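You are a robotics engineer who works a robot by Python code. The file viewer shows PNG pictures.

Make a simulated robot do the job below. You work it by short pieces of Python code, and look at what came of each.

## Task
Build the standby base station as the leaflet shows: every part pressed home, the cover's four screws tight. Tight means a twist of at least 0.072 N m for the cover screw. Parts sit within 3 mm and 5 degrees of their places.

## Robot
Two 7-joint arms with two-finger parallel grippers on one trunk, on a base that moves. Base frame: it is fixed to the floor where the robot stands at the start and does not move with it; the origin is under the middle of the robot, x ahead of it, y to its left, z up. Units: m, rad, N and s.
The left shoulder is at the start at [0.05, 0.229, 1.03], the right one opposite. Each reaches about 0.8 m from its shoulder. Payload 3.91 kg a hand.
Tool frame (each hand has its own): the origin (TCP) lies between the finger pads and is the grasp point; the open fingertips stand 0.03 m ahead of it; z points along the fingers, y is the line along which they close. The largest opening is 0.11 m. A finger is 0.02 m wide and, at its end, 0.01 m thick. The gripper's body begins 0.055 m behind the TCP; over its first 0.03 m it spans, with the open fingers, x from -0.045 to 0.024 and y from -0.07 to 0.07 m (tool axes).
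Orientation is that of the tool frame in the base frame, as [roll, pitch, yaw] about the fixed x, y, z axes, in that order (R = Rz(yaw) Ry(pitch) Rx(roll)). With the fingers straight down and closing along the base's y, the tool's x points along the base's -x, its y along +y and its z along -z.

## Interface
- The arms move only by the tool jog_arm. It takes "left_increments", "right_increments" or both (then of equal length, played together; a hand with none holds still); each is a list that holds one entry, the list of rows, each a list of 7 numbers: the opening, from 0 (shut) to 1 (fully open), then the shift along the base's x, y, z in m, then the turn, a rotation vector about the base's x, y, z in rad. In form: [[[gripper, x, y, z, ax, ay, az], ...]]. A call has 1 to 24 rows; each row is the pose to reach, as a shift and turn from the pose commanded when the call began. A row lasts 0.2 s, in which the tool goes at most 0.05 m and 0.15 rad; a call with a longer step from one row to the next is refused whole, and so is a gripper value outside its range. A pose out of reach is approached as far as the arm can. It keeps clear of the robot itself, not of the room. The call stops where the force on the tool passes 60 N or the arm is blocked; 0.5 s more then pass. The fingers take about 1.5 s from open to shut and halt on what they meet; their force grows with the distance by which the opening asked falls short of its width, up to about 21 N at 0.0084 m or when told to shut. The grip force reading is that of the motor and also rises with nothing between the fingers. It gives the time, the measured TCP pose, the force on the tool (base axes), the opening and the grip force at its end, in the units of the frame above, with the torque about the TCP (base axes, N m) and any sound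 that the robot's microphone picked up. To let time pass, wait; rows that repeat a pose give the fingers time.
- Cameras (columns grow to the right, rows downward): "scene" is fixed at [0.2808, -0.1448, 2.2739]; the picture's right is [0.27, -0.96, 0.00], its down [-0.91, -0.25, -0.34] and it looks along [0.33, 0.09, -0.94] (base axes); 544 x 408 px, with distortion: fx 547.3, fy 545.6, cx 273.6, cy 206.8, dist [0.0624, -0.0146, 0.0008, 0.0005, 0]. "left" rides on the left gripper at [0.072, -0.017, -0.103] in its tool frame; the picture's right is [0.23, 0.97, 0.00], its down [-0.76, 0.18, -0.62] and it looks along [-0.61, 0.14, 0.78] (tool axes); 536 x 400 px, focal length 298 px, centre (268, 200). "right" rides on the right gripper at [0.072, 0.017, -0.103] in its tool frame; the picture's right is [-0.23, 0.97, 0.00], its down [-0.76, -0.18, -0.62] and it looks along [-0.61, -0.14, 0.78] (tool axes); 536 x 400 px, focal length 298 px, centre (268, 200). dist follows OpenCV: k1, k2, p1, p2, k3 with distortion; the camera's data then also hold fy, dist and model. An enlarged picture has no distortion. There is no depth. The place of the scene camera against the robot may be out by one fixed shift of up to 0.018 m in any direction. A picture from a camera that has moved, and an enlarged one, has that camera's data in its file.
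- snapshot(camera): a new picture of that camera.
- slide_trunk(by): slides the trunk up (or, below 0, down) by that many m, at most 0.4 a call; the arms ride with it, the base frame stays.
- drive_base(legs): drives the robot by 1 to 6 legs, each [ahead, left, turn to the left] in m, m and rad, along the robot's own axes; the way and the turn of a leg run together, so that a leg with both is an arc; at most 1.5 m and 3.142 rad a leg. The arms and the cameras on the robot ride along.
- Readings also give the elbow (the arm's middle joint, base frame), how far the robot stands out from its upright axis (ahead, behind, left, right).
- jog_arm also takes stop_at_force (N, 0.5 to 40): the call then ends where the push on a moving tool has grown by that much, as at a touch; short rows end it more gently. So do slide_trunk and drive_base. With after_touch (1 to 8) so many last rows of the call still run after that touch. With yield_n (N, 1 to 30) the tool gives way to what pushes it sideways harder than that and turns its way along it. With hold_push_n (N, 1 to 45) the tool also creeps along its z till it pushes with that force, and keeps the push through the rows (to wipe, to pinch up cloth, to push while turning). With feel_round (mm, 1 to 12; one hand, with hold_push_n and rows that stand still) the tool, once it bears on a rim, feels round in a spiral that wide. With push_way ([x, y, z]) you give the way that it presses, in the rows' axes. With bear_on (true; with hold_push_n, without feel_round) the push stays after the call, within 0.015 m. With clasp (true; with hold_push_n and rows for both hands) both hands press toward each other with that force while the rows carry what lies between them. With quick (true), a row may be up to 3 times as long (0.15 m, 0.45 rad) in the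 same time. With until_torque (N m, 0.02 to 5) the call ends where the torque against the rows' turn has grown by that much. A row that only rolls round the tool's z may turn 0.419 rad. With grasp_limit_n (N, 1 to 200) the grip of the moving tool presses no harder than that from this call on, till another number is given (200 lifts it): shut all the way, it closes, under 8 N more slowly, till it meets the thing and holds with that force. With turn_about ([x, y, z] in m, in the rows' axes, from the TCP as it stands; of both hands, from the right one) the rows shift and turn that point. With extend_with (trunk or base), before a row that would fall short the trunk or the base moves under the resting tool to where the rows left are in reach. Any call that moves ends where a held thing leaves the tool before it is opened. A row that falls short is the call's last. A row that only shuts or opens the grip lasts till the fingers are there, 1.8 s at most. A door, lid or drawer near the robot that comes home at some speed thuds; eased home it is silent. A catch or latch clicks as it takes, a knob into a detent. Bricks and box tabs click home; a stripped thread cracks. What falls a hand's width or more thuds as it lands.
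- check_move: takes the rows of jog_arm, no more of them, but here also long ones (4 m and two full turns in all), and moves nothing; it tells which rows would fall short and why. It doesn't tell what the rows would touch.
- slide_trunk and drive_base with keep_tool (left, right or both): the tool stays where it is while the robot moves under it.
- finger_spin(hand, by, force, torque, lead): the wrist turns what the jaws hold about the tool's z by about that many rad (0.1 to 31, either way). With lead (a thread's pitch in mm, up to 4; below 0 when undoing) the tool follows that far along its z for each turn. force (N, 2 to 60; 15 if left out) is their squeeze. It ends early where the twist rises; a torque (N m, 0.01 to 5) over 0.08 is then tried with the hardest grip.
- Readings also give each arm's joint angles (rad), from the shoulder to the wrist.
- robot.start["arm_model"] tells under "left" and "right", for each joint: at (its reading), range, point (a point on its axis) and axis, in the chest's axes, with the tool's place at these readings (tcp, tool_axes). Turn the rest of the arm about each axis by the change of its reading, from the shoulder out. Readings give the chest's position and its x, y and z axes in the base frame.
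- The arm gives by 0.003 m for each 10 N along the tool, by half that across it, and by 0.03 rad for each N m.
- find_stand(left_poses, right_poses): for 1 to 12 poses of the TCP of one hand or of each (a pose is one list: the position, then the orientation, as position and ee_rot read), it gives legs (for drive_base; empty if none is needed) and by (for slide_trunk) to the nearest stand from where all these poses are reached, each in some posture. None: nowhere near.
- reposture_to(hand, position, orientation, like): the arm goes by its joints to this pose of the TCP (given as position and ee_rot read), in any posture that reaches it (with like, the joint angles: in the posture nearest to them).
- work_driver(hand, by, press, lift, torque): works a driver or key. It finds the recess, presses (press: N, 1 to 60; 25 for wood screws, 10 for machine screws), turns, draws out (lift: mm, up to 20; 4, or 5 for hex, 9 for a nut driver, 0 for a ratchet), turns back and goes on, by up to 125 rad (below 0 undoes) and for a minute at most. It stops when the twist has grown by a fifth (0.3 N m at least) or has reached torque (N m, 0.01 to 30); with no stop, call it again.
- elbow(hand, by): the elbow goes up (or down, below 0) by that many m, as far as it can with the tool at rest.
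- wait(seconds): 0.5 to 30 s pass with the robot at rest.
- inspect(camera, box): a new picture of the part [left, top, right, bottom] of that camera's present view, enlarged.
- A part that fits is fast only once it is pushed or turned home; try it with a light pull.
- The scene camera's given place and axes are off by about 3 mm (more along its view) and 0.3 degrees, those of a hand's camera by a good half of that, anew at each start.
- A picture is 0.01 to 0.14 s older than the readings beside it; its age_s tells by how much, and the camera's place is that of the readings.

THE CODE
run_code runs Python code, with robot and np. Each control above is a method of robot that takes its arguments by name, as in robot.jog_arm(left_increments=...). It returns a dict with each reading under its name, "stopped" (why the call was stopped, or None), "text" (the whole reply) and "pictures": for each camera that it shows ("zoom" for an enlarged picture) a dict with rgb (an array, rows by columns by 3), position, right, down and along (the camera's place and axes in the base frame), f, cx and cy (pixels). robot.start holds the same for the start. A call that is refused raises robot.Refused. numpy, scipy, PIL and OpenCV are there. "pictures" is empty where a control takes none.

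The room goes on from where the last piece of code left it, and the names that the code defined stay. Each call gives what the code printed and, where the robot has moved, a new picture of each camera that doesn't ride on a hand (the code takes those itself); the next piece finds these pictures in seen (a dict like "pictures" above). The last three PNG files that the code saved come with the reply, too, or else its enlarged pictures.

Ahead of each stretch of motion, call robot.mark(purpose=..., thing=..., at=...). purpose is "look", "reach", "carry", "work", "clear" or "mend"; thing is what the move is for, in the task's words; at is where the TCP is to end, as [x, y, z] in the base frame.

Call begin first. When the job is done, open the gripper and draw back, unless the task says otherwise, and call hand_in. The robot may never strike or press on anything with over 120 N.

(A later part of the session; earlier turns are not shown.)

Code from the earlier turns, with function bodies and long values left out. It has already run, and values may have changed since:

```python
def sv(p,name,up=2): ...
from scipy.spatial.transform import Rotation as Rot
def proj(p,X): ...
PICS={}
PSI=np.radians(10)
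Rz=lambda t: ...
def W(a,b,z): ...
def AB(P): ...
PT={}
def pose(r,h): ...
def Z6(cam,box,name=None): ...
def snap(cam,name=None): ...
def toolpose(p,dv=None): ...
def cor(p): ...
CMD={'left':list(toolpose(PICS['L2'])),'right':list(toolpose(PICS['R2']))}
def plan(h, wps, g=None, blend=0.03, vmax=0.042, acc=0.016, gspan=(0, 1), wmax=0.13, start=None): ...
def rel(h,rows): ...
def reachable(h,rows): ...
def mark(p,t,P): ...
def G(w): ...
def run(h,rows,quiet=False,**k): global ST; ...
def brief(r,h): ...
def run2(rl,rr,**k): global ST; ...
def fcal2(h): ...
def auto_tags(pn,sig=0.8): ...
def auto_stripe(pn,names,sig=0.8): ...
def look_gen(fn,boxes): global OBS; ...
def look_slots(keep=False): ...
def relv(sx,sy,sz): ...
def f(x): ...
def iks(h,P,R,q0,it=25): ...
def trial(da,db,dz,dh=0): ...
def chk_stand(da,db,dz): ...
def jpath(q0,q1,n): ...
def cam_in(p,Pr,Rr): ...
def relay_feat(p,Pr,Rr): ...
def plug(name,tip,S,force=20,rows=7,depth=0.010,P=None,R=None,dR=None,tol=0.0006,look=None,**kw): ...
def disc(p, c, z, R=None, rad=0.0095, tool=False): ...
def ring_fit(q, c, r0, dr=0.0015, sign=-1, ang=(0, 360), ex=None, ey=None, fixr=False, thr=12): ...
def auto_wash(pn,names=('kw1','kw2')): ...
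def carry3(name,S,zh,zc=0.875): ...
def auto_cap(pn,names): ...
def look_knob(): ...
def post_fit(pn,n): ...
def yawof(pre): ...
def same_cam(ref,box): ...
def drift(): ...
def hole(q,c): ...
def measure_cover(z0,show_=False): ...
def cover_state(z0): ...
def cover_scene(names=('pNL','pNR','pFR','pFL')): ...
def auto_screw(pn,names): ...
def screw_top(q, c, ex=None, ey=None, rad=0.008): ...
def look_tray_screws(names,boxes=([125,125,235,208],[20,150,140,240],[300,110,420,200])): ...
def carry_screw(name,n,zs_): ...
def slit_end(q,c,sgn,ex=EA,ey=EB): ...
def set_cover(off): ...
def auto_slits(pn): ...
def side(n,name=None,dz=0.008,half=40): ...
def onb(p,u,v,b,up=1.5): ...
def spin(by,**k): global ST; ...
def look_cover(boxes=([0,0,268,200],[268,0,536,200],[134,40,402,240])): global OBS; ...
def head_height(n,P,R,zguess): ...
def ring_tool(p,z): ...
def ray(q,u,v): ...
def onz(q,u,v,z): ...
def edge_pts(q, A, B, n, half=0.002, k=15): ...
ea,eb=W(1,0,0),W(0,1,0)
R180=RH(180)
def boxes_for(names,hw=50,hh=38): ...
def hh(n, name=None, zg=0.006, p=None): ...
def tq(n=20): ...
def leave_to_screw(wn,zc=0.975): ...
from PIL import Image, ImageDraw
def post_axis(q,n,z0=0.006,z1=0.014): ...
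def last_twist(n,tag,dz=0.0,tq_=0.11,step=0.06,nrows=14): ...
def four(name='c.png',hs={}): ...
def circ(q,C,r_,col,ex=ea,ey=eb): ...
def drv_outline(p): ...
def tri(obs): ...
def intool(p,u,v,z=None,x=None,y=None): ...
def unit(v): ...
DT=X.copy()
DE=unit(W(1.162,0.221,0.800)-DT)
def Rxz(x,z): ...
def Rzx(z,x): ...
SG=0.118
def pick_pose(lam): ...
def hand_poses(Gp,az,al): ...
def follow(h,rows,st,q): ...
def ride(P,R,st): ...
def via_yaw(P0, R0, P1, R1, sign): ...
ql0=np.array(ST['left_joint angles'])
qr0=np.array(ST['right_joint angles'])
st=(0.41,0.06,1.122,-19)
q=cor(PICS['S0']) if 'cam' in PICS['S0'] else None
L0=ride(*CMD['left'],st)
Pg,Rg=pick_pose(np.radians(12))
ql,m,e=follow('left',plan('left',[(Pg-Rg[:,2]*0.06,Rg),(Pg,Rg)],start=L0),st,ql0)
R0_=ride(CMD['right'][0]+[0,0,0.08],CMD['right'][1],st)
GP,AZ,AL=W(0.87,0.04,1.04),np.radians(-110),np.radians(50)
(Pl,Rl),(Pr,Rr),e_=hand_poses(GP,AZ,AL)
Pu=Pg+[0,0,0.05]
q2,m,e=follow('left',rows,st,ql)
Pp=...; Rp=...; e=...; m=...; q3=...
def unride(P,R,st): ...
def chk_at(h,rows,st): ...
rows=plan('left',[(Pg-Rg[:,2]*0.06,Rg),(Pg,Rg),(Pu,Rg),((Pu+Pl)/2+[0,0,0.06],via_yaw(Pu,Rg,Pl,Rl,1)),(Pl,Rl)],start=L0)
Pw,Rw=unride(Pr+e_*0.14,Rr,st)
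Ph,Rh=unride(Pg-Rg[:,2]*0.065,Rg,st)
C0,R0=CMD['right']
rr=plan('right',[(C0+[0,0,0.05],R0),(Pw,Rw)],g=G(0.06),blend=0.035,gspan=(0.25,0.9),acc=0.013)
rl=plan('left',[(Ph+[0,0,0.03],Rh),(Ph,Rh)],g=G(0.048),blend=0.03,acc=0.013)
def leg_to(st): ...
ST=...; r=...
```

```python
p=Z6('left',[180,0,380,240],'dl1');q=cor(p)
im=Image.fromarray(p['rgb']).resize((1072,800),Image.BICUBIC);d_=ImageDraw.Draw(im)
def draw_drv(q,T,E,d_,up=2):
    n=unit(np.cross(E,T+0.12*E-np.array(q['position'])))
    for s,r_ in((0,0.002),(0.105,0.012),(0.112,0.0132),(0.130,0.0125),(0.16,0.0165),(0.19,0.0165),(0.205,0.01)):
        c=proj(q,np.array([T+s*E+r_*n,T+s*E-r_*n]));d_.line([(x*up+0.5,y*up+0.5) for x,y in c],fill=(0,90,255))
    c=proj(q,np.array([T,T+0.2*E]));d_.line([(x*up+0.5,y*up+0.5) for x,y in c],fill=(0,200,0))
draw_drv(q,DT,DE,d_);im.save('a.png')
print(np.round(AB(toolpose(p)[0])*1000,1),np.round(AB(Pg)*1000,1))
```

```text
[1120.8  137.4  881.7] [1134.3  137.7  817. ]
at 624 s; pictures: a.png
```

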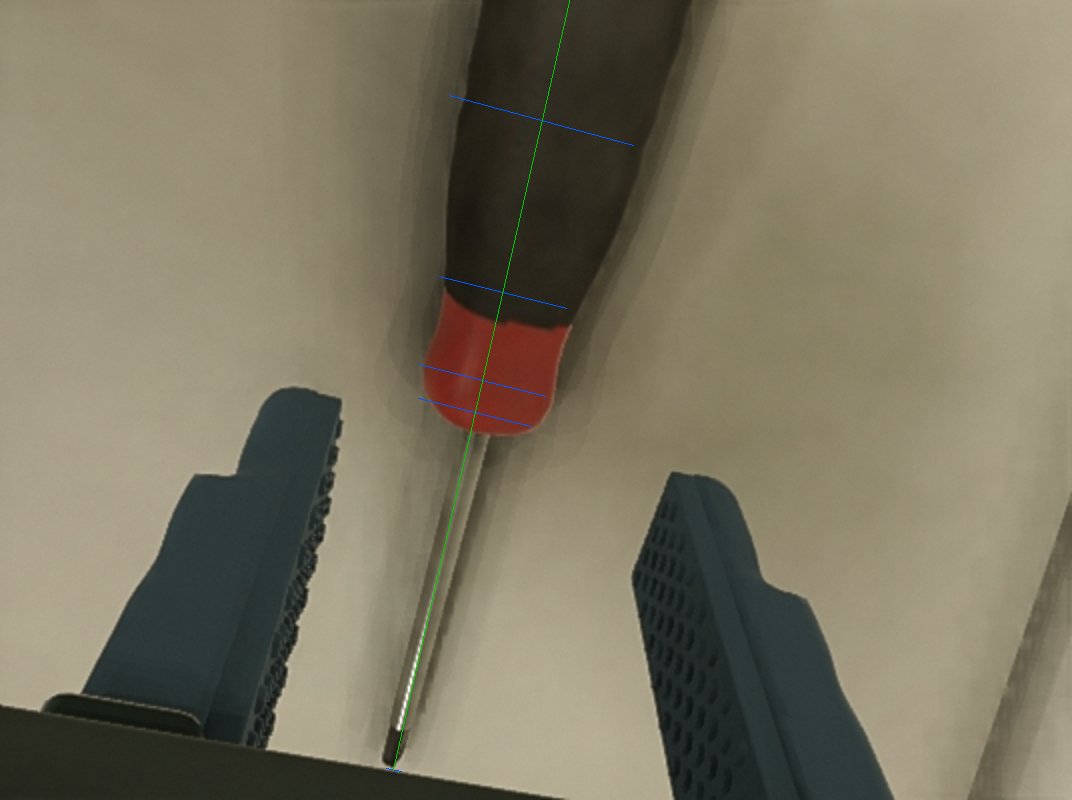

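```python
ZG=0.025;Pg,Rg=pick_pose(np.radians(9));Pg=Pg+Rg[:,1]*0.0012;print(np.round(AB(Rg[:,1]),2))
mark('reach','screwdriver',Pg)
rows=plan('left',[(Pg-Rg[:,2]*0.025,Rg),(Pg,Rg)],g=G(0.039),blend=0.02,acc=0.006,vmax=0.02)
print(len(rows),reachable('left',rows))
r=run('left',rows,stop_at_force=8)
p=Z6('left',[180,40,380,240],'dl2');sv(p,'a.png',1)
if not r['stopped']:
    r=run('left',[(0.0,*CMD['left'])],grasp_limit_n=200)
    p=Z6('left',[180,40,380,240],'dl3');sv(p,'b.png',2);PgL,RgL=[x.copy() for x in pose(r,'left')]
```

```text
[ 0.95 -0.27  0.16]
7 every row is in reach
left abz [1136.8  138.1  818.3] cmd [1136.3  137.   818.8] rot err [-2.  5. -2.] F [ 0.1  1.  -1. ] T [0. 0. 0.] w 0.0386 gf 0.1  
left abz [1136.3  137.4  818.2] cmd [1136.3  137.   818.8] rot err [-3. -5. -2.] F [ 0.3 -0.2 -0.1] T [-0.02 -0.03 -0.01] w 0.0273 gf 20.9
at 628 s; pictures: scene, a.png, b.png
```

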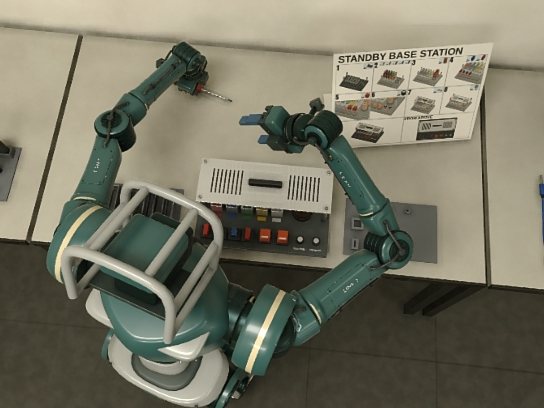

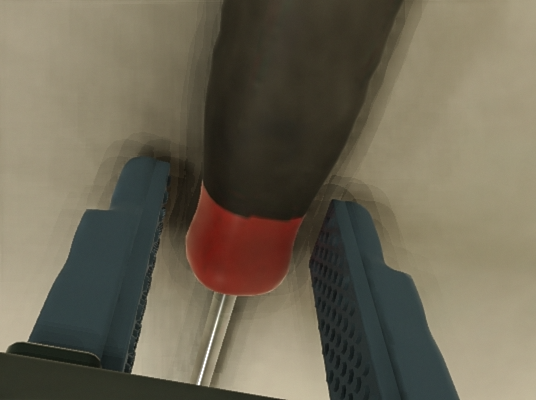

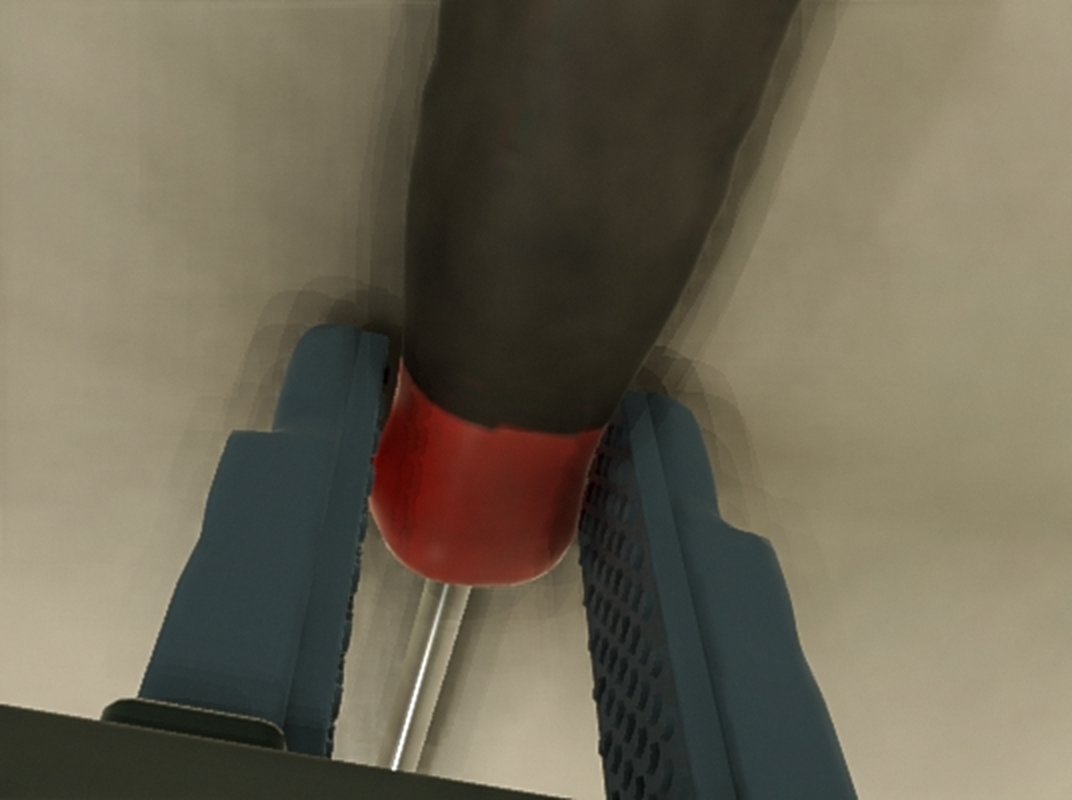

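```python
(Pl,Rl),(Pr,Rr),e_=hand_poses(GP,AZ,AL);Pu=Pg+[0,0,0.06]
rowsL=plan('left',[(Pu,Rg),((Pu+Pl)/2+[0,0,0.06],via_yaw(Pu,Rg,Pl,Rl,1)),(Pl,Rl)],acc=0.008,blend=[0.03,0.08],wmax=0.12)
print(len(rowsL),reachable('left',rowsL))
for g_,P_,R_ in rowsL[::3]:
    c=P_+R_[:,2]*ZG;print(np.round(AB(c)*1000),'tip',np.round(AB(c-R_[:,0]*SG)*1000),'end',np.round(AB(c+R_[:,0]*0.088)*1000),'cam',np.round(AB(P_+R_@[0.072,-0.017,-0.103])*1000))
print('right tips',np.round(AB(CMD['right'][0]+CMD['right'][1][:,2]*0.03)*1000))
mark('carry','screwdriver',Pl)
r=run('left',rowsL[:3])
p=Z6('left',[180,40,380,240],'dl4');sv(p,'a.png',2)
```

```text
35 every row is in reach
[1141.  138.  798.] tip [1110.   24.  790.] end [1164.  222.  804.] cam [1122.  208.  926.]
[1135.  136.  854.] tip [1104.   22.  846.] end [1158.  221.  860.] cam [1116.  207.  983.]
[1114.  131.  882.] tip [1114.   13.  874.] end [1114.  219.  887.] cam [1088.  195. 1012.]
[1083.  123.  913.] tip [1119.   11.  903.] end [1057.  206.  921.] cam [1053.  177. 1048.]
[1053.  113.  945.] tip [1120.   17.  929.] end [1003.  185.  958.] cam [1022.  156. 1083.]
[1026.  104.  970.] tip [1117.   34.  945.] end [958. 156. 989.] cam [ 998.  136. 1112.]
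[998.  93. 991.] tip [1103.   55.  955.] end [ 919.  122. 1019.] cam [ 976.  116. 1136.]
[ 968.   81. 1008.] tip [1075.   78.  960.] end [ 888.   84. 1044.] cam [ 955.   98. 1155.]
[ 937.   68. 1021.] tip [1034.   98.  962.] end [ 864.   46. 1065.] cam [ 935.   81. 1168.]
[ 908.   56. 1030.] tip [984. 115. 961.] end [ 851.   12. 1080.] cam [ 918.   69. 1177.]
[ 883.   45. 1036.] tip [931. 124. 962.] end [ 847.  -13. 1092.] cam [ 903.   62. 1182.]
[ 871.   40. 1040.] tip [903. 125. 964.] end [ 847.  -23. 1096.] cam [ 896.   60. 1184.]
right tips [ 827.  -79. 1145.]
left abz [1136.8  137.1  852.3] cmd [1136.2  137.   853.1] rot err [-1. -5. -4.] F [-0.3  0.1 -1.1] T [ 0.   -0.05 -0.02] w 0.0273 gf 21.0
at 629 s; pictures: scene, a.png
```

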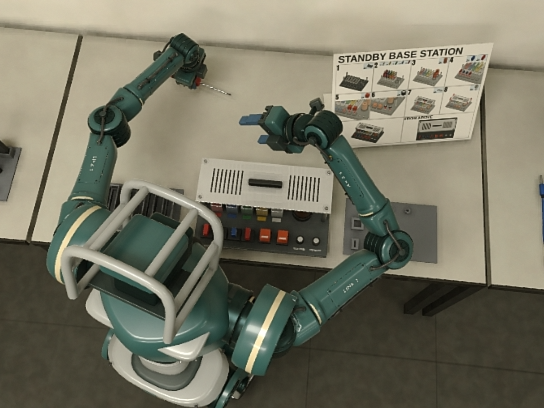

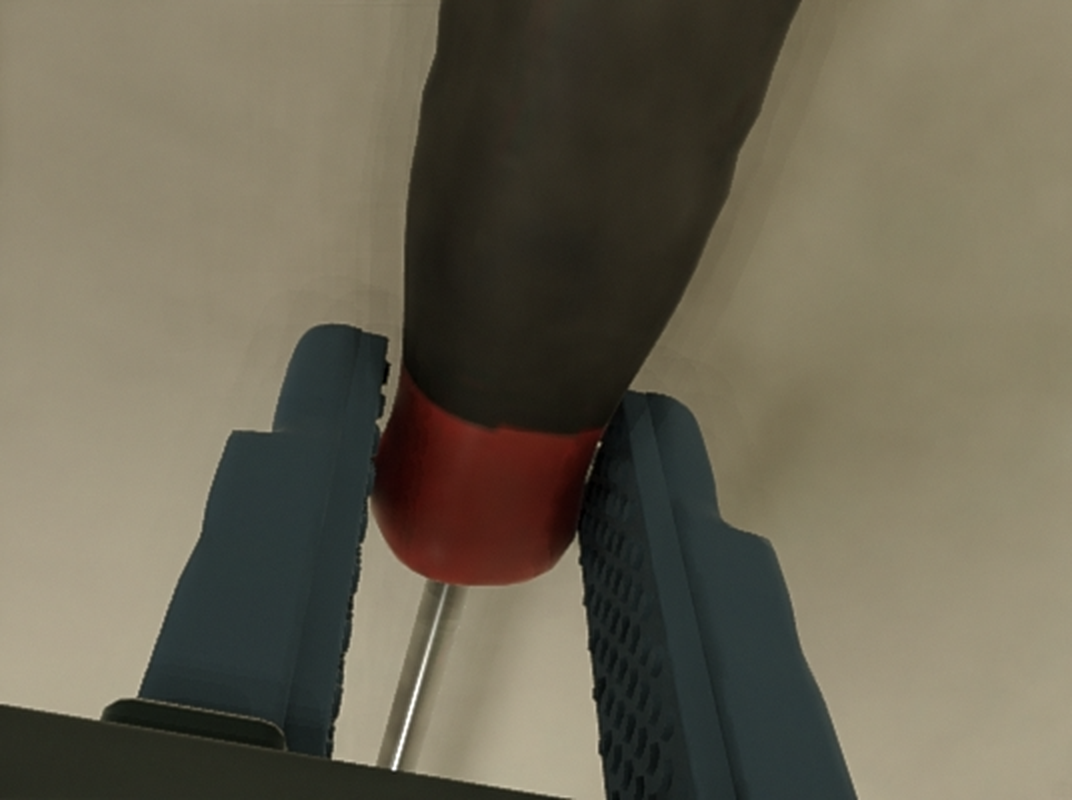

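```python
rows=plan('left',[(Pu,Rg),((Pu+Pl)/2+[0,0,0.06],via_yaw(Pu,Rg,Pl,Rl,1)),(Pl,Rl)],acc=0.012,blend=[0.02,0.08],wmax=0.135)
print(len(rows));r=run('left',rows)
p=Z6('left',[180,40,380,240],'dl5');sv(p,'a.png',1)
p=snap('right','dr0');sv(p,'b.png',2)
p=Z6('scene',[190,80,326,182],'ds0');sv(p,'c.png',2);print(r['left_joint angles'])
```

```text
29
left abz [1088.8  122.   933.6] cmd [1088.8  122.1  933.6] rot err [ -3. -28. -93.] F [-0.4 -0.6  0.4] T [-0.01  0.02  0.01] w 0.0 gf 17.4 STOP stopped in row 9 (left hand): the held thing left the tool; the commanded pose is now the measured one ['heard: thud']
[1.518, 0.424, -1.424, 0.724, 1.41, -1.696, -0.682]
at 632 s; pictures: scene, a.png, b.png, c.png
```

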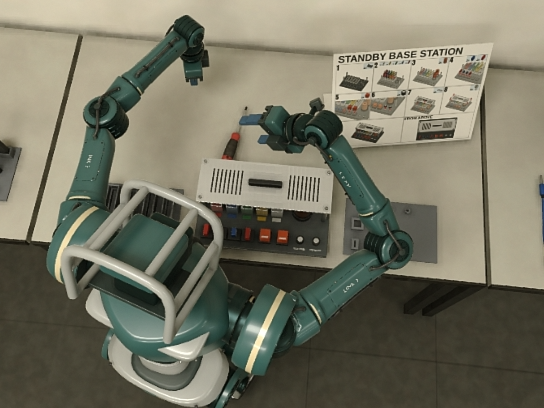

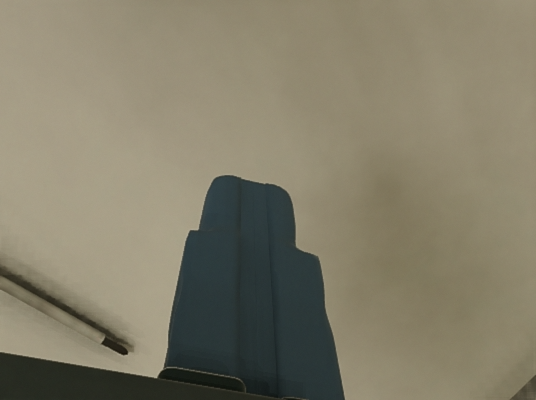

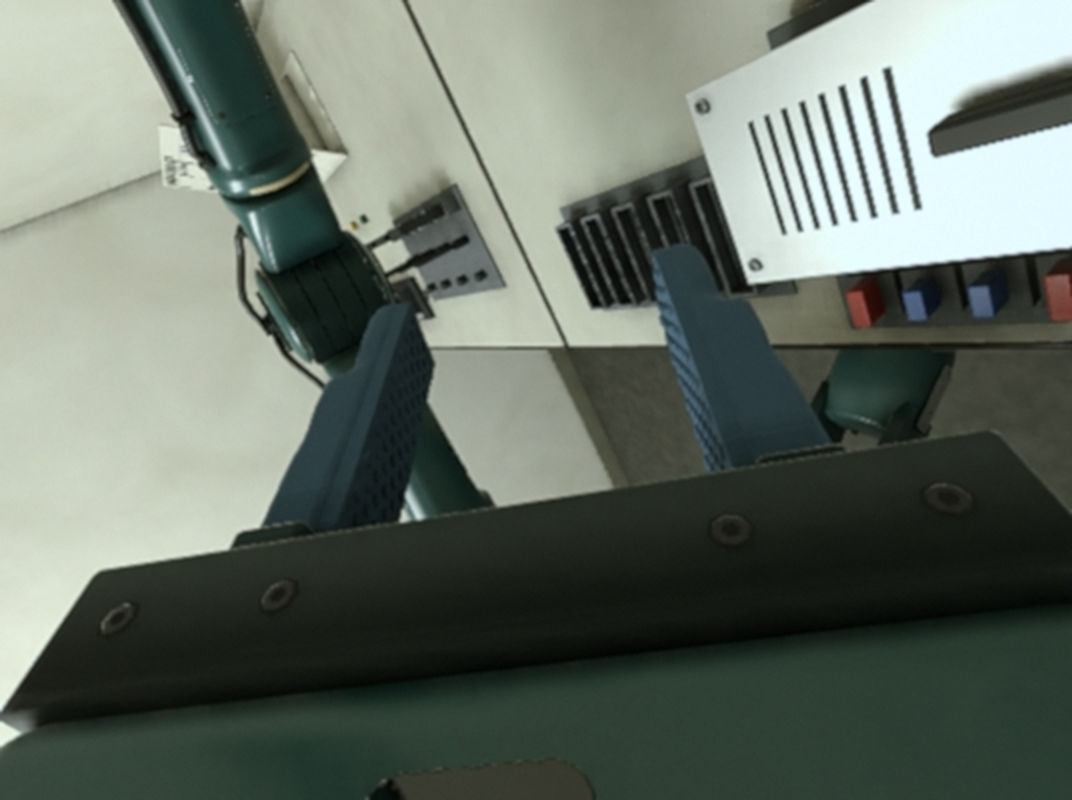

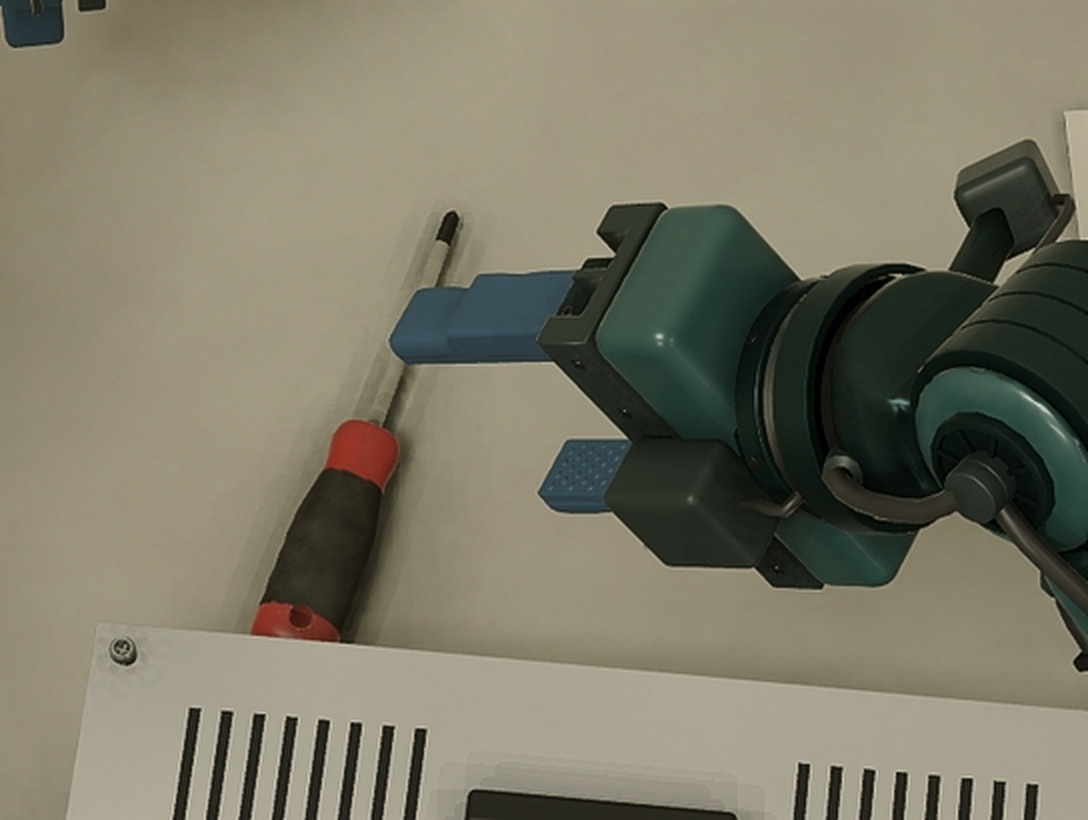

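```python
ps=Z6('scene',[200,98,290,166],'drv2');sv(ps,'a.png',2)
pl=snap('left','dl6');sv(pl,'b.png',2)
four('c.png')
for uv in((583,515),(372,485),(583,530),(628,393)):
    print(uv,np.round(intool(PICS['dl3'],uv[0]/2,uv[1]/2,y=0.0136 if uv[0]>500 else -0.0136)*1000,1))
```

```text
(583, 515) [-5.5 13.6 24.3]
(372, 485) [  2.1 -13.6   9. ]
(583, 530) [-6.  13.6 21.7]
(628, 393) [13.  13.6 22.3]
at 632 s; pictures: a.png, b.png, c.png
```

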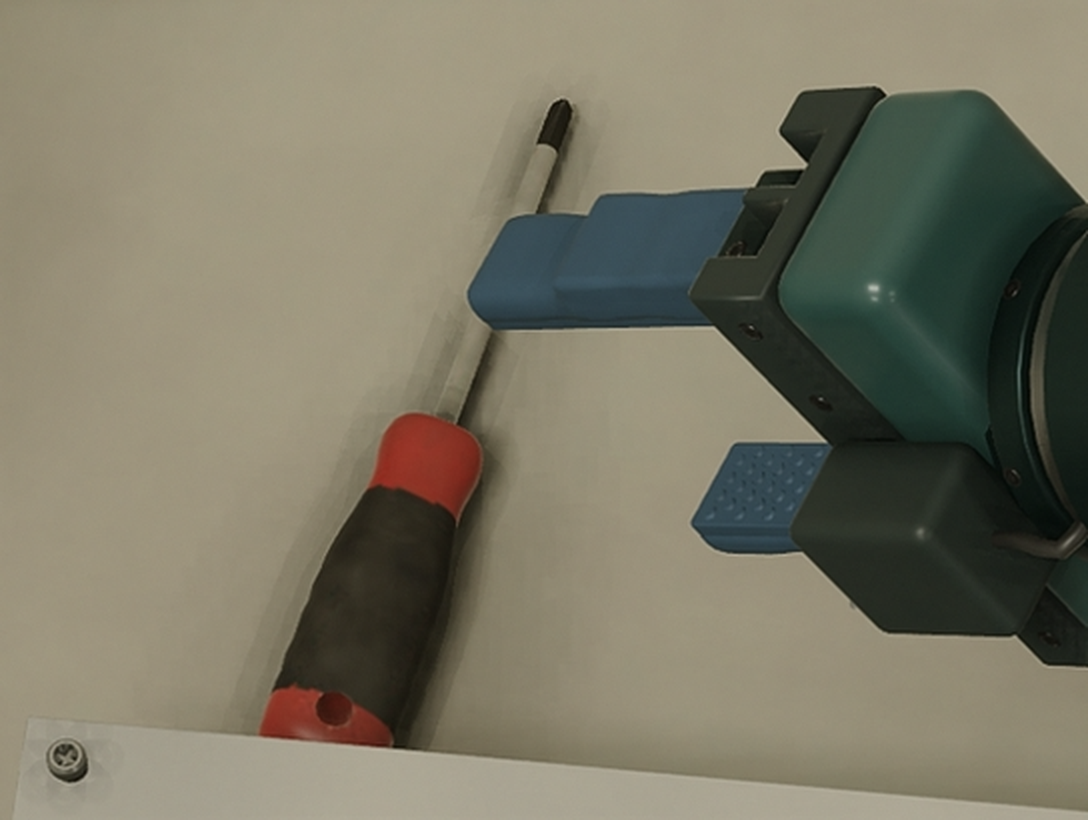

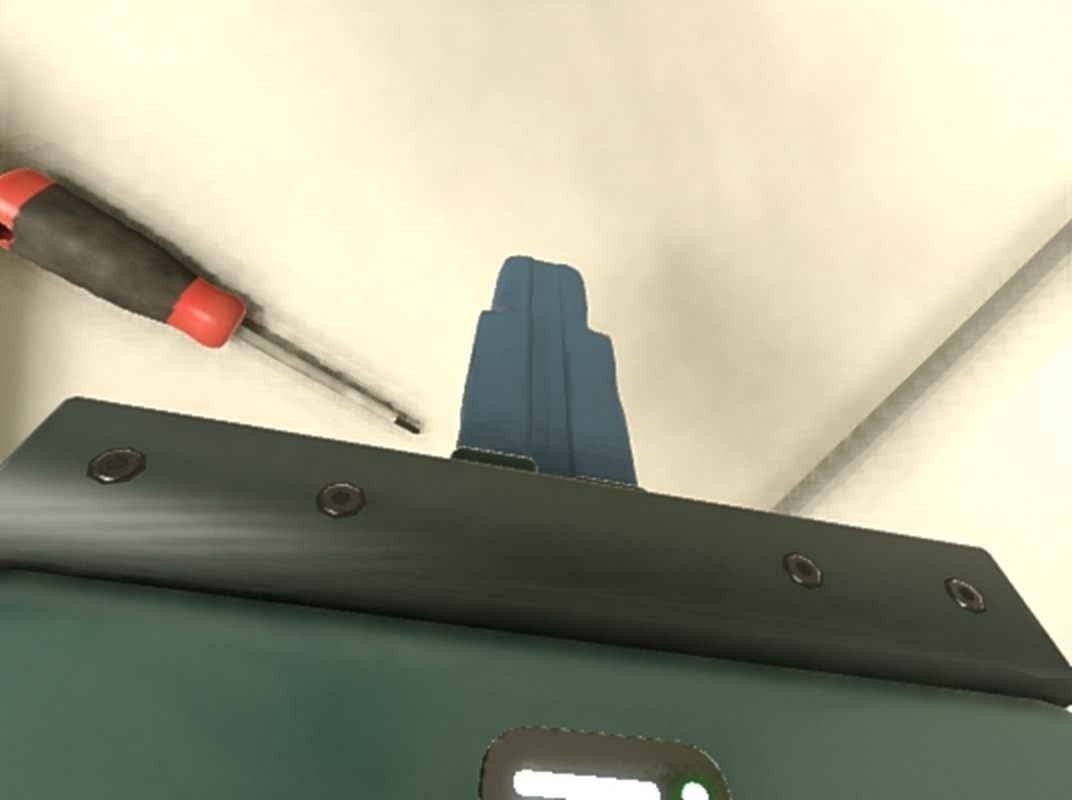

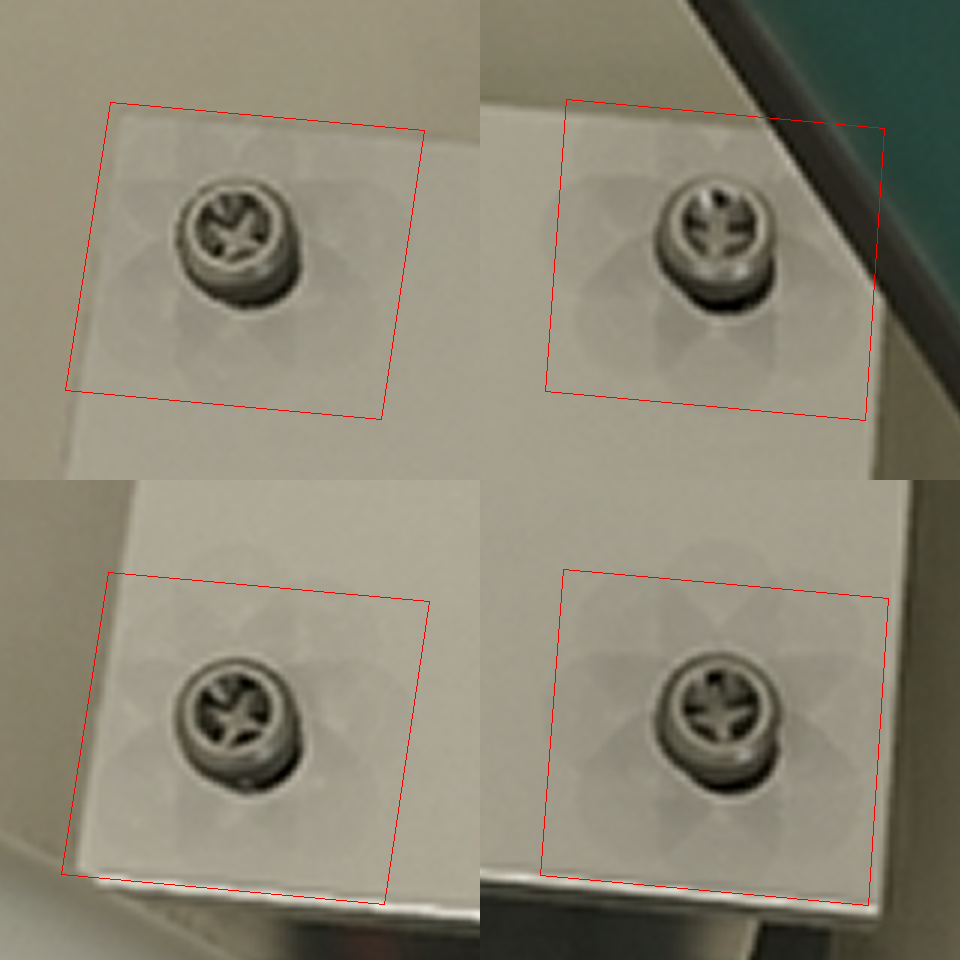

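```python
qs=cor(PICS['drv2']);ql_=cor(PICS['dl6'])
T_,e=tri([(qs,566/2-0.25,99/2-0.25),(ql_,421/2-0.25,431/2-0.25)]);print('tip',np.round(AB(T_)*1000,1),e)
T_=onz(qs,566/2-0.25,99/2-0.25,0.7858)
def axis_pt(q,a_,b_,z): return (onz(q,a_[0]/2-0.25,a_[1]/2-0.25,z)+onz(q,b_[0]/2-0.25,b_[1]/2-0.25,z))/2
B1=axis_pt(qs,(281,678),(405,722),0.7985);B2=axis_pt(qs,(381,442),(481,476),0.7935)
DT=T_;DE=unit(B1-DT);print(np.round(AB(DT)*1000,1),np.round(AB(B1)*1000,1),np.round(AB(DE),3),'collar off',np.round(AB(B2-DT-DE*((B2-DT)@DE))*1000,1),(B2-DT)@DE,'end',np.round(AB(DT+0.205*DE)*1000))
print('station far edge',[ (k,np.round(AB(PT[k]),3)) for k in('bfl','bfr','gfl','wfl','rfl') if k in PT])
im=Image.fromarray(PICS['dl6']['rgb']).resize((1072,800),Image.BICUBIC);d_=ImageDraw.Draw(im);draw_drv(ql_,DT,DE,d_);im.save('a.png')
im=Image.fromarray(PICS['drv2']['rgb']).resize((1088,820),Image.BICUBIC);d_=ImageDraw.Draw(im);draw_drv(qs,DT,DE,d_);im.save('b.png')
# both hands at the hand-over, fingers side by side or in between one another
BETA=np.radians(8);SG=0.160;ZG=0.018
def lpose(T,E,zdir,beta=BETA):
    # left hand on the barrel: zdir is the way of the fingers, square to the axis, before the lean
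    R=Rxz(E,zdir)@Rot.from_rotvec([0,beta,0]).as_matrix();return T+SG*E-R[:,2]*ZG,R
Pg,Rg=lpose(DT,DE,np.array([0,0,-1.]));print('grasp',np.round(AB(Pg)*1000,1),'z',np.round(AB(Rg[:,2]),2),'tip corners z',[round((Pg+Rg@[x,0,0.0315])[2]*1000,1) for x in(-0.009,0.009)],'cam',np.round(AB(Pg+Rg@[0.081,-0.019,-0.115])*1000))
def hand_poses2(Gp,az,al,sr):
    u=W(np.cos(az),np.sin(az),0);e=u*np.sin(al)+np.array([0,0,np.cos(al)]);T=Gp-SG*e
    xr=np.cross([0,0,1.],u);xr*=np.sign(xr@ea)
    return lpose(T,e,u*np.cos(al)-np.array([0,0,np.sin(al)])),(T+sr*e,Rzx(-e,xr)),e,T
for sr in(0.171,0.185,0.2):
    (Pl,Rl),(Pr,Rr),e_,T_=hand_poses2(W(0.88,0.03,1.05),AZ,AL,sr)
    rl=plan('left',[(Pl,Rl)],g=G(0.031),wmax=0.3);rl=[rl[i] for i in np.linspace(0,len(rl)-1,14).astype(int)];rl+=[rl[-1]]*8
    rr=[(G(0.05),Pr+e_*0.12,Rr)]*14+[(G(0.05),Pr+e_*s_,Rr) for s_ in(0.09,0.06,0.045,0.03,0.02,0.01,0.005,0)]
    print(sr,robot.check_move(left_increments=[rel('left',rl)],right_increments=[rel('right',rr)])['text'][:400])
```

```text
tip [1094.7  -21.9  784.1] [1.03, 1.03]
[1094.8  -22.4  785.8] [915.9  11.4 798.5] [-0.98   0.186  0.07 ] collar off [ 0.1  0.3 -0. ] 0.11129478148149721 end [894.  16. 800.]
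station far edge [('bfl', array([0.784, 0.387, 0.875])), ('bfr', array([0.784, 0.366, 0.875])), ('gfl', array([0.784, 0.171, 0.875])), ('wfl', array([0.784, 0.333, 0.875])), ('rfl', array([0.784, 0.225, 0.875]))]
grasp [941.7   6.6 814.5] z [-0.2   0.04 -0.98] tip corners z [np.float64(781.9), np.float64(785.6)] cam [884.  -2. 944.]
0.171 every row is in reach
0.185 every row is in reach
0.2 every row is in reach
at 632 s; pictures: scene, a.png, b.png
```

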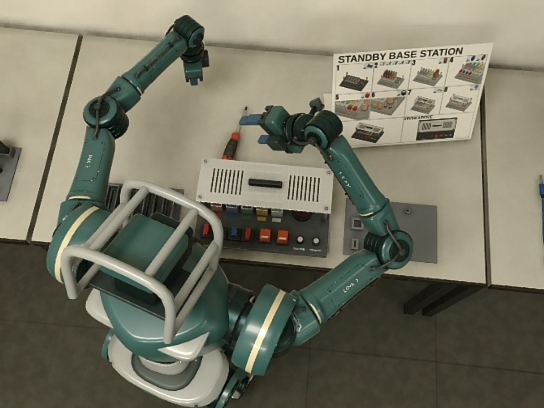

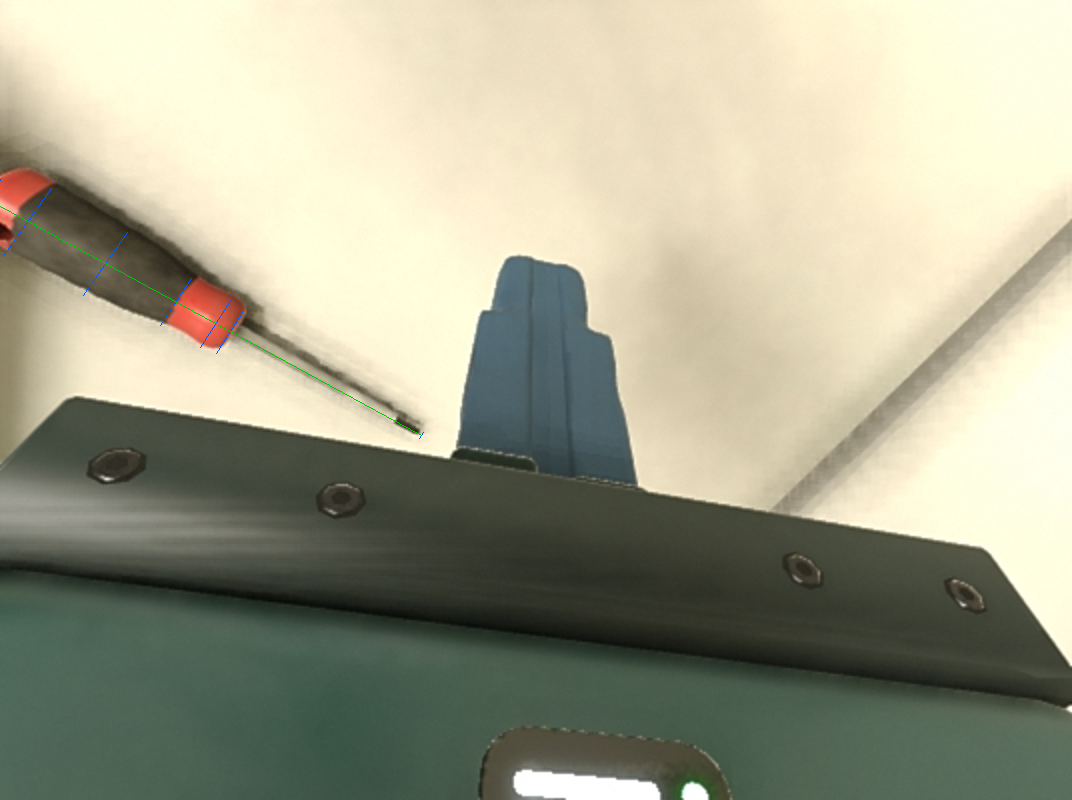

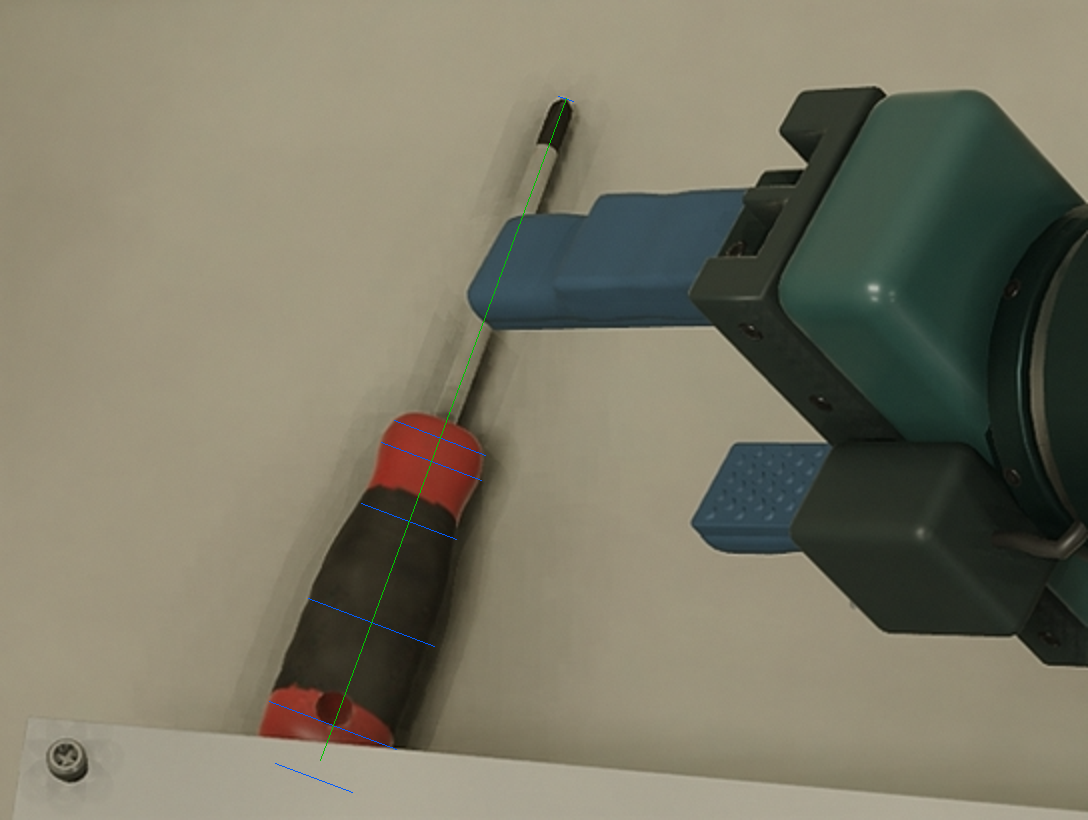

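```python
stn=(*AB(ST['chest position']),-19.1);ql0=np.array(ST['left_joint angles']);qr0=np.array(ST['right_joint angles'])
rin=plan('left',[(Pg-Rg[:,2]*0.085,Rg),(Pg-Rg[:,2]*0.045,Rg)],g=G(0.052),blend=0.03,acc=0.012,gspan=(0,0.8))
ql,m,e=follow('left',rin+[(0,Pg,Rg)],stn,ql0);print('pick',np.round(ql,2),m,e,reachable('left',rin+[(G(0.05),Pg,Rg)]))
for GP,az,al in((W(0.96,0.04,0.98),-115,50),(W(0.95,0.02,0.97),-120,50),(W(0.96,0.02,0.97),-125,55)):
    (Pl,Rl),(Pr,Rr),e_,T_=hand_poses2(GP,np.radians(az),np.radians(al),0.175)
    rows=plan('left',[(Pg+[0,0,0.11],Rg),(Pl,Rl)],start=(Pg,Rg),blend=0.06)
    q2,m,e=follow('left',rows,stn,ql);print(az,'L',np.round(q2,2),m,e,len(rows))
    q3,m,e=follow('right',plan('right',[(Pr+e_*0.1,Rr),(Pr,Rr)]),stn,qr0);print('    R',np.round(q3,2),m,e)
mark('mend','screwdriver',Pg)
r=run('left',rin)
p=Z6('left',[150,0,400,240],'dl7');q=cor(p);im=Image.fromarray(p['rgb']).resize((1072,800),Image.BICUBIC);d_=ImageDraw.Draw(im);draw_drv(q,DT,DE,d_);im.save('a.png')
```

```text
pick [ 1.38  0.38 -1.65  1.16  1.63 -1.49  0.92] (0.28, 6, 2) 0.0 every row is in reach
-115 L [ 1.48  0.84 -1.44  1.36  2.28 -1.3   1.89] (0.37, 6, 3) 0.0 17
    R [ 1.32  0.1  -1.21  1.26 -1.56  0.99  1.1 ] (0.51, 2, 8) 0.0
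-120 L [ 1.46  0.77 -1.44  1.32  2.28 -1.33  1.84] (0.38, 6, 3) 0.0 16
    R [ 1.28  0.19 -1.23  1.4  -1.66  0.95  1.25] (0.59, 2, 8) 0.0
-125 L [ 1.52  0.69 -1.48  1.22  2.24 -1.44  1.78] (0.37, 6, 4) 0.0 15
    R [ 1.24  0.21 -1.22  1.44 -1.75  0.84  1.35] (0.61, 2, 9) 0.0
left abz [949.    5.1 859.3] cmd [950.9   4.8 858.6] rot err [ 14. -14. -89.] F [-0.6 -0.8 -0.3] T [-0.01 -0.03  0.  ] w 0.0519 gf 0.1
at 635 s; pictures: scene, a.png
```

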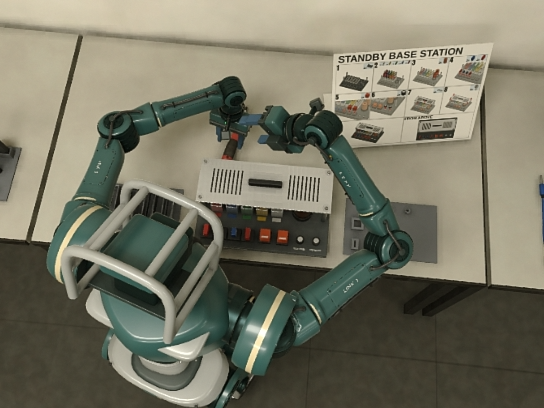

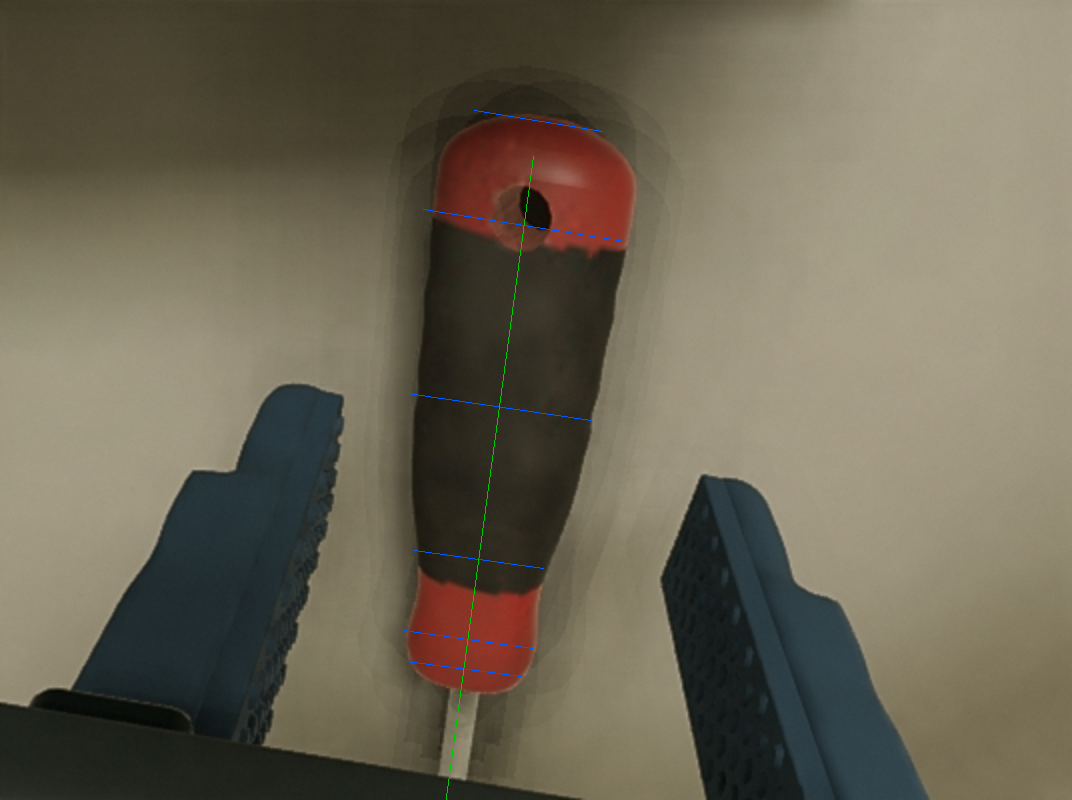

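```python
CMD['left']=[CMD['left'][0],pose(ST,'left')[1]]
SG=0.163;Pg,Rg=lpose(DT,DE,np.array([0,0,-1.]));Pg=Pg+Rg[:,1]*0.0006
mark('mend','screwdriver',Pg)
rows=plan('left',[(Pg-Rg[:,2]*0.022,Rg),(Pg,Rg)],g=G(0.046),blend=0.015,acc=0.006,vmax=0.02)
r=run('left',rows,stop_at_force=6)
if not r['stopped']:
    r=run('left',[(0.0,*CMD['left'])],grasp_limit_n=200)
p=Z6('left',[150,0,400,240],'dl8');q=cor(p);im=Image.fromarray(p['rgb']).resize((1072,800),Image.BICUBIC);d_=ImageDraw.Draw(im);draw_drv(q,DT,DE,d_);im.save('a.png')
PgL,RgL=[x.copy() for x in pose(r,'left')]
```

```text
left abz [939.1   7.7 814.9] cmd [938.8   7.7 814.7] rot err [ 4.  2. -4.] F [ 0.5 -0.7  0. ] T [ 0.    0.   -0.01] w 0.0463 gf 0.1  
left abz [939.1   7.7 815. ] cmd [938.8   7.7 814.7] rot err [ 4.  2. -4.] F [ 0.5 -0.2  0.4] T [-0.04 -0.    0.01] w 0.033 gf 20.9
at 639 s; pictures: scene, a.png
```

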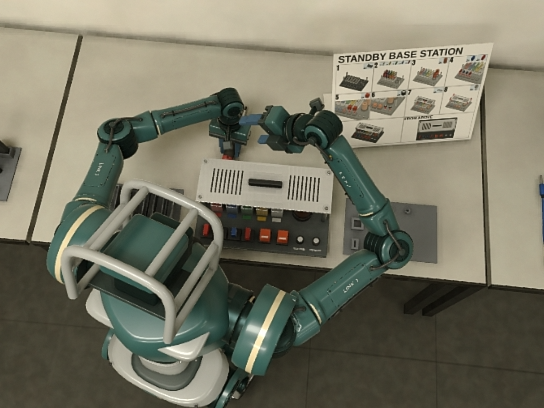

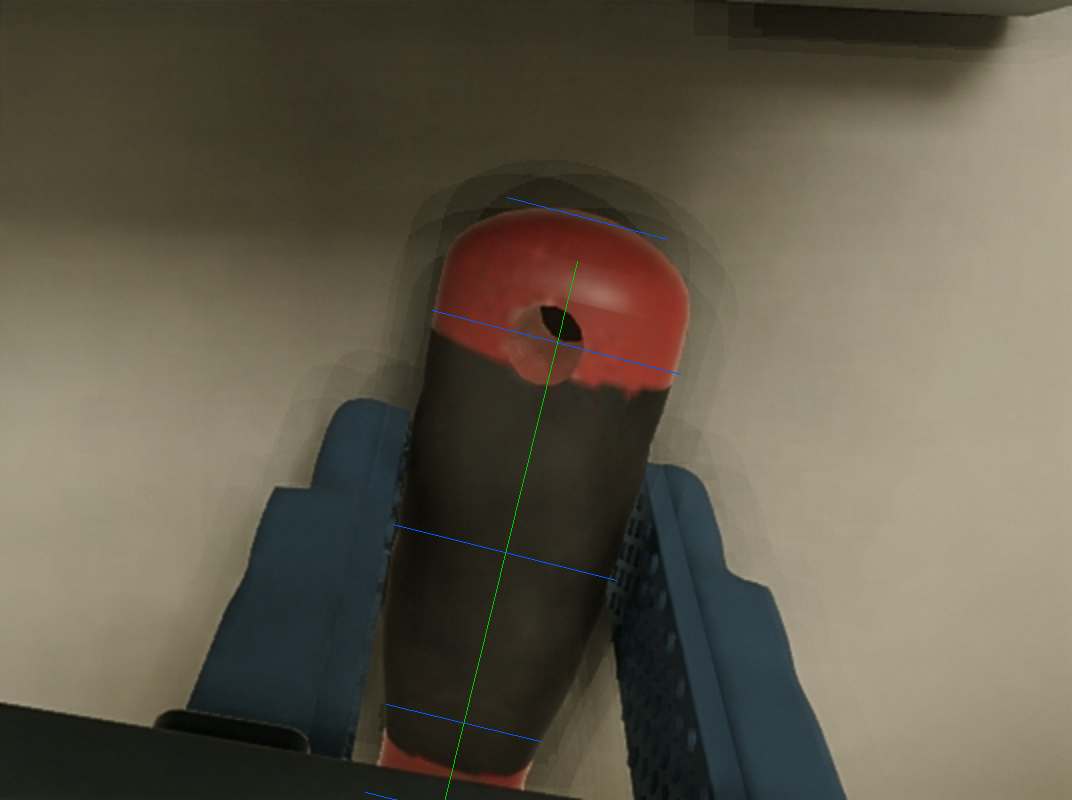

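```python
GP,AZ,AL=W(0.96,0.03,0.965),np.radians(-120),np.radians(50);SR=0.175
(Pl,Rl),(Pr,Rr),e_,T_=hand_poses2(GP,AZ,AL,SR)
rows=plan('left',[(Pg+W(0.008,0,0.085),Rg),(Pl,Rl)],blend=0.05,acc=0.006,wmax=0.10,vmax=0.03)
for g_,P_,R_ in rows[::3]:
    c=P_+R_[:,2]*ZG;E=R_@Rg.T@DE;print(np.round(AB(c)*1000),'tip',np.round(AB(c-E*SG)*1000),'end',np.round(AB(c+E*0.042)*1000),'cam',np.round(AB(P_+R_@[0.081,-0.019,-0.115])*1000))
print(len(rows),reachable('left',rows))
mark('carry','screwdriver',Pl)
r=run('left',rows)
p=Z6('left',[150,0,400,240],'dl9');q=cor(p);im=Image.fromarray(p['rgb']).resize((1072,800),Image.BICUBIC);d_=ImageDraw.Draw(im);draw_drv(q,T_,e_,d_);im.save('a.png')
p=Z6('scene',[180,70,316,172],'ds1');q=cor(p);im=Image.fromarray(p['rgb']).resize((1088,820),Image.BICUBIC);d_=ImageDraw.Draw(im);draw_drv(q,T_,e_,d_);im.save('b.png')
p=snap('right','dr1');q=cor(p);im=Image.fromarray(p['rgb']).resize((1072,800),Image.BICUBIC);d_=ImageDraw.Draw(im);draw_drv(q,T_,e_,d_);im.save('c.png')
```

```text
[935.   8. 800.] tip [1095.  -22.  789.] end [894.  16. 803.] cam [881.  -1. 947.]
[940.   9. 844.] tip [1099.  -22.  833.] end [899.  16. 847.] cam [885.  -0. 991.]
[945.  14. 891.] tip [1107.    6.  869.] end [904.  17. 896.] cam [ 903.    3. 1041.]
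[947.  17. 909.] tip [1101.   46.  865.] end [907.   9. 920.] cam [ 927.    7. 1064.]
[950.  20. 926.] tip [1085.   84.  861.] end [915.   4. 943.] cam [ 952.   18. 1083.]
[954.  25. 944.] tip [1060.  114.  859.] end [927.   2. 966.] cam [ 976.   34. 1099.]
[958.  29. 960.] tip [1033.  133.  859.] end [939.   2. 985.] cam [ 993.   52. 1111.]
[960.  30. 965.] tip [1022.  138.  860.] end [944.   2. 992.] cam [ 999.   59. 1114.]
22 every row is in reach
left abz [965.8  42.  977.1] cmd [966.7  41.6 977. ] rot err [ 1.  2. -8.] F [-0.2 -0.1 -1.1] T [-0.06  0.04  0.01] w 0.0327 gf 21.3
at 643 s; pictures: scene, a.png, b.png, c.png
```

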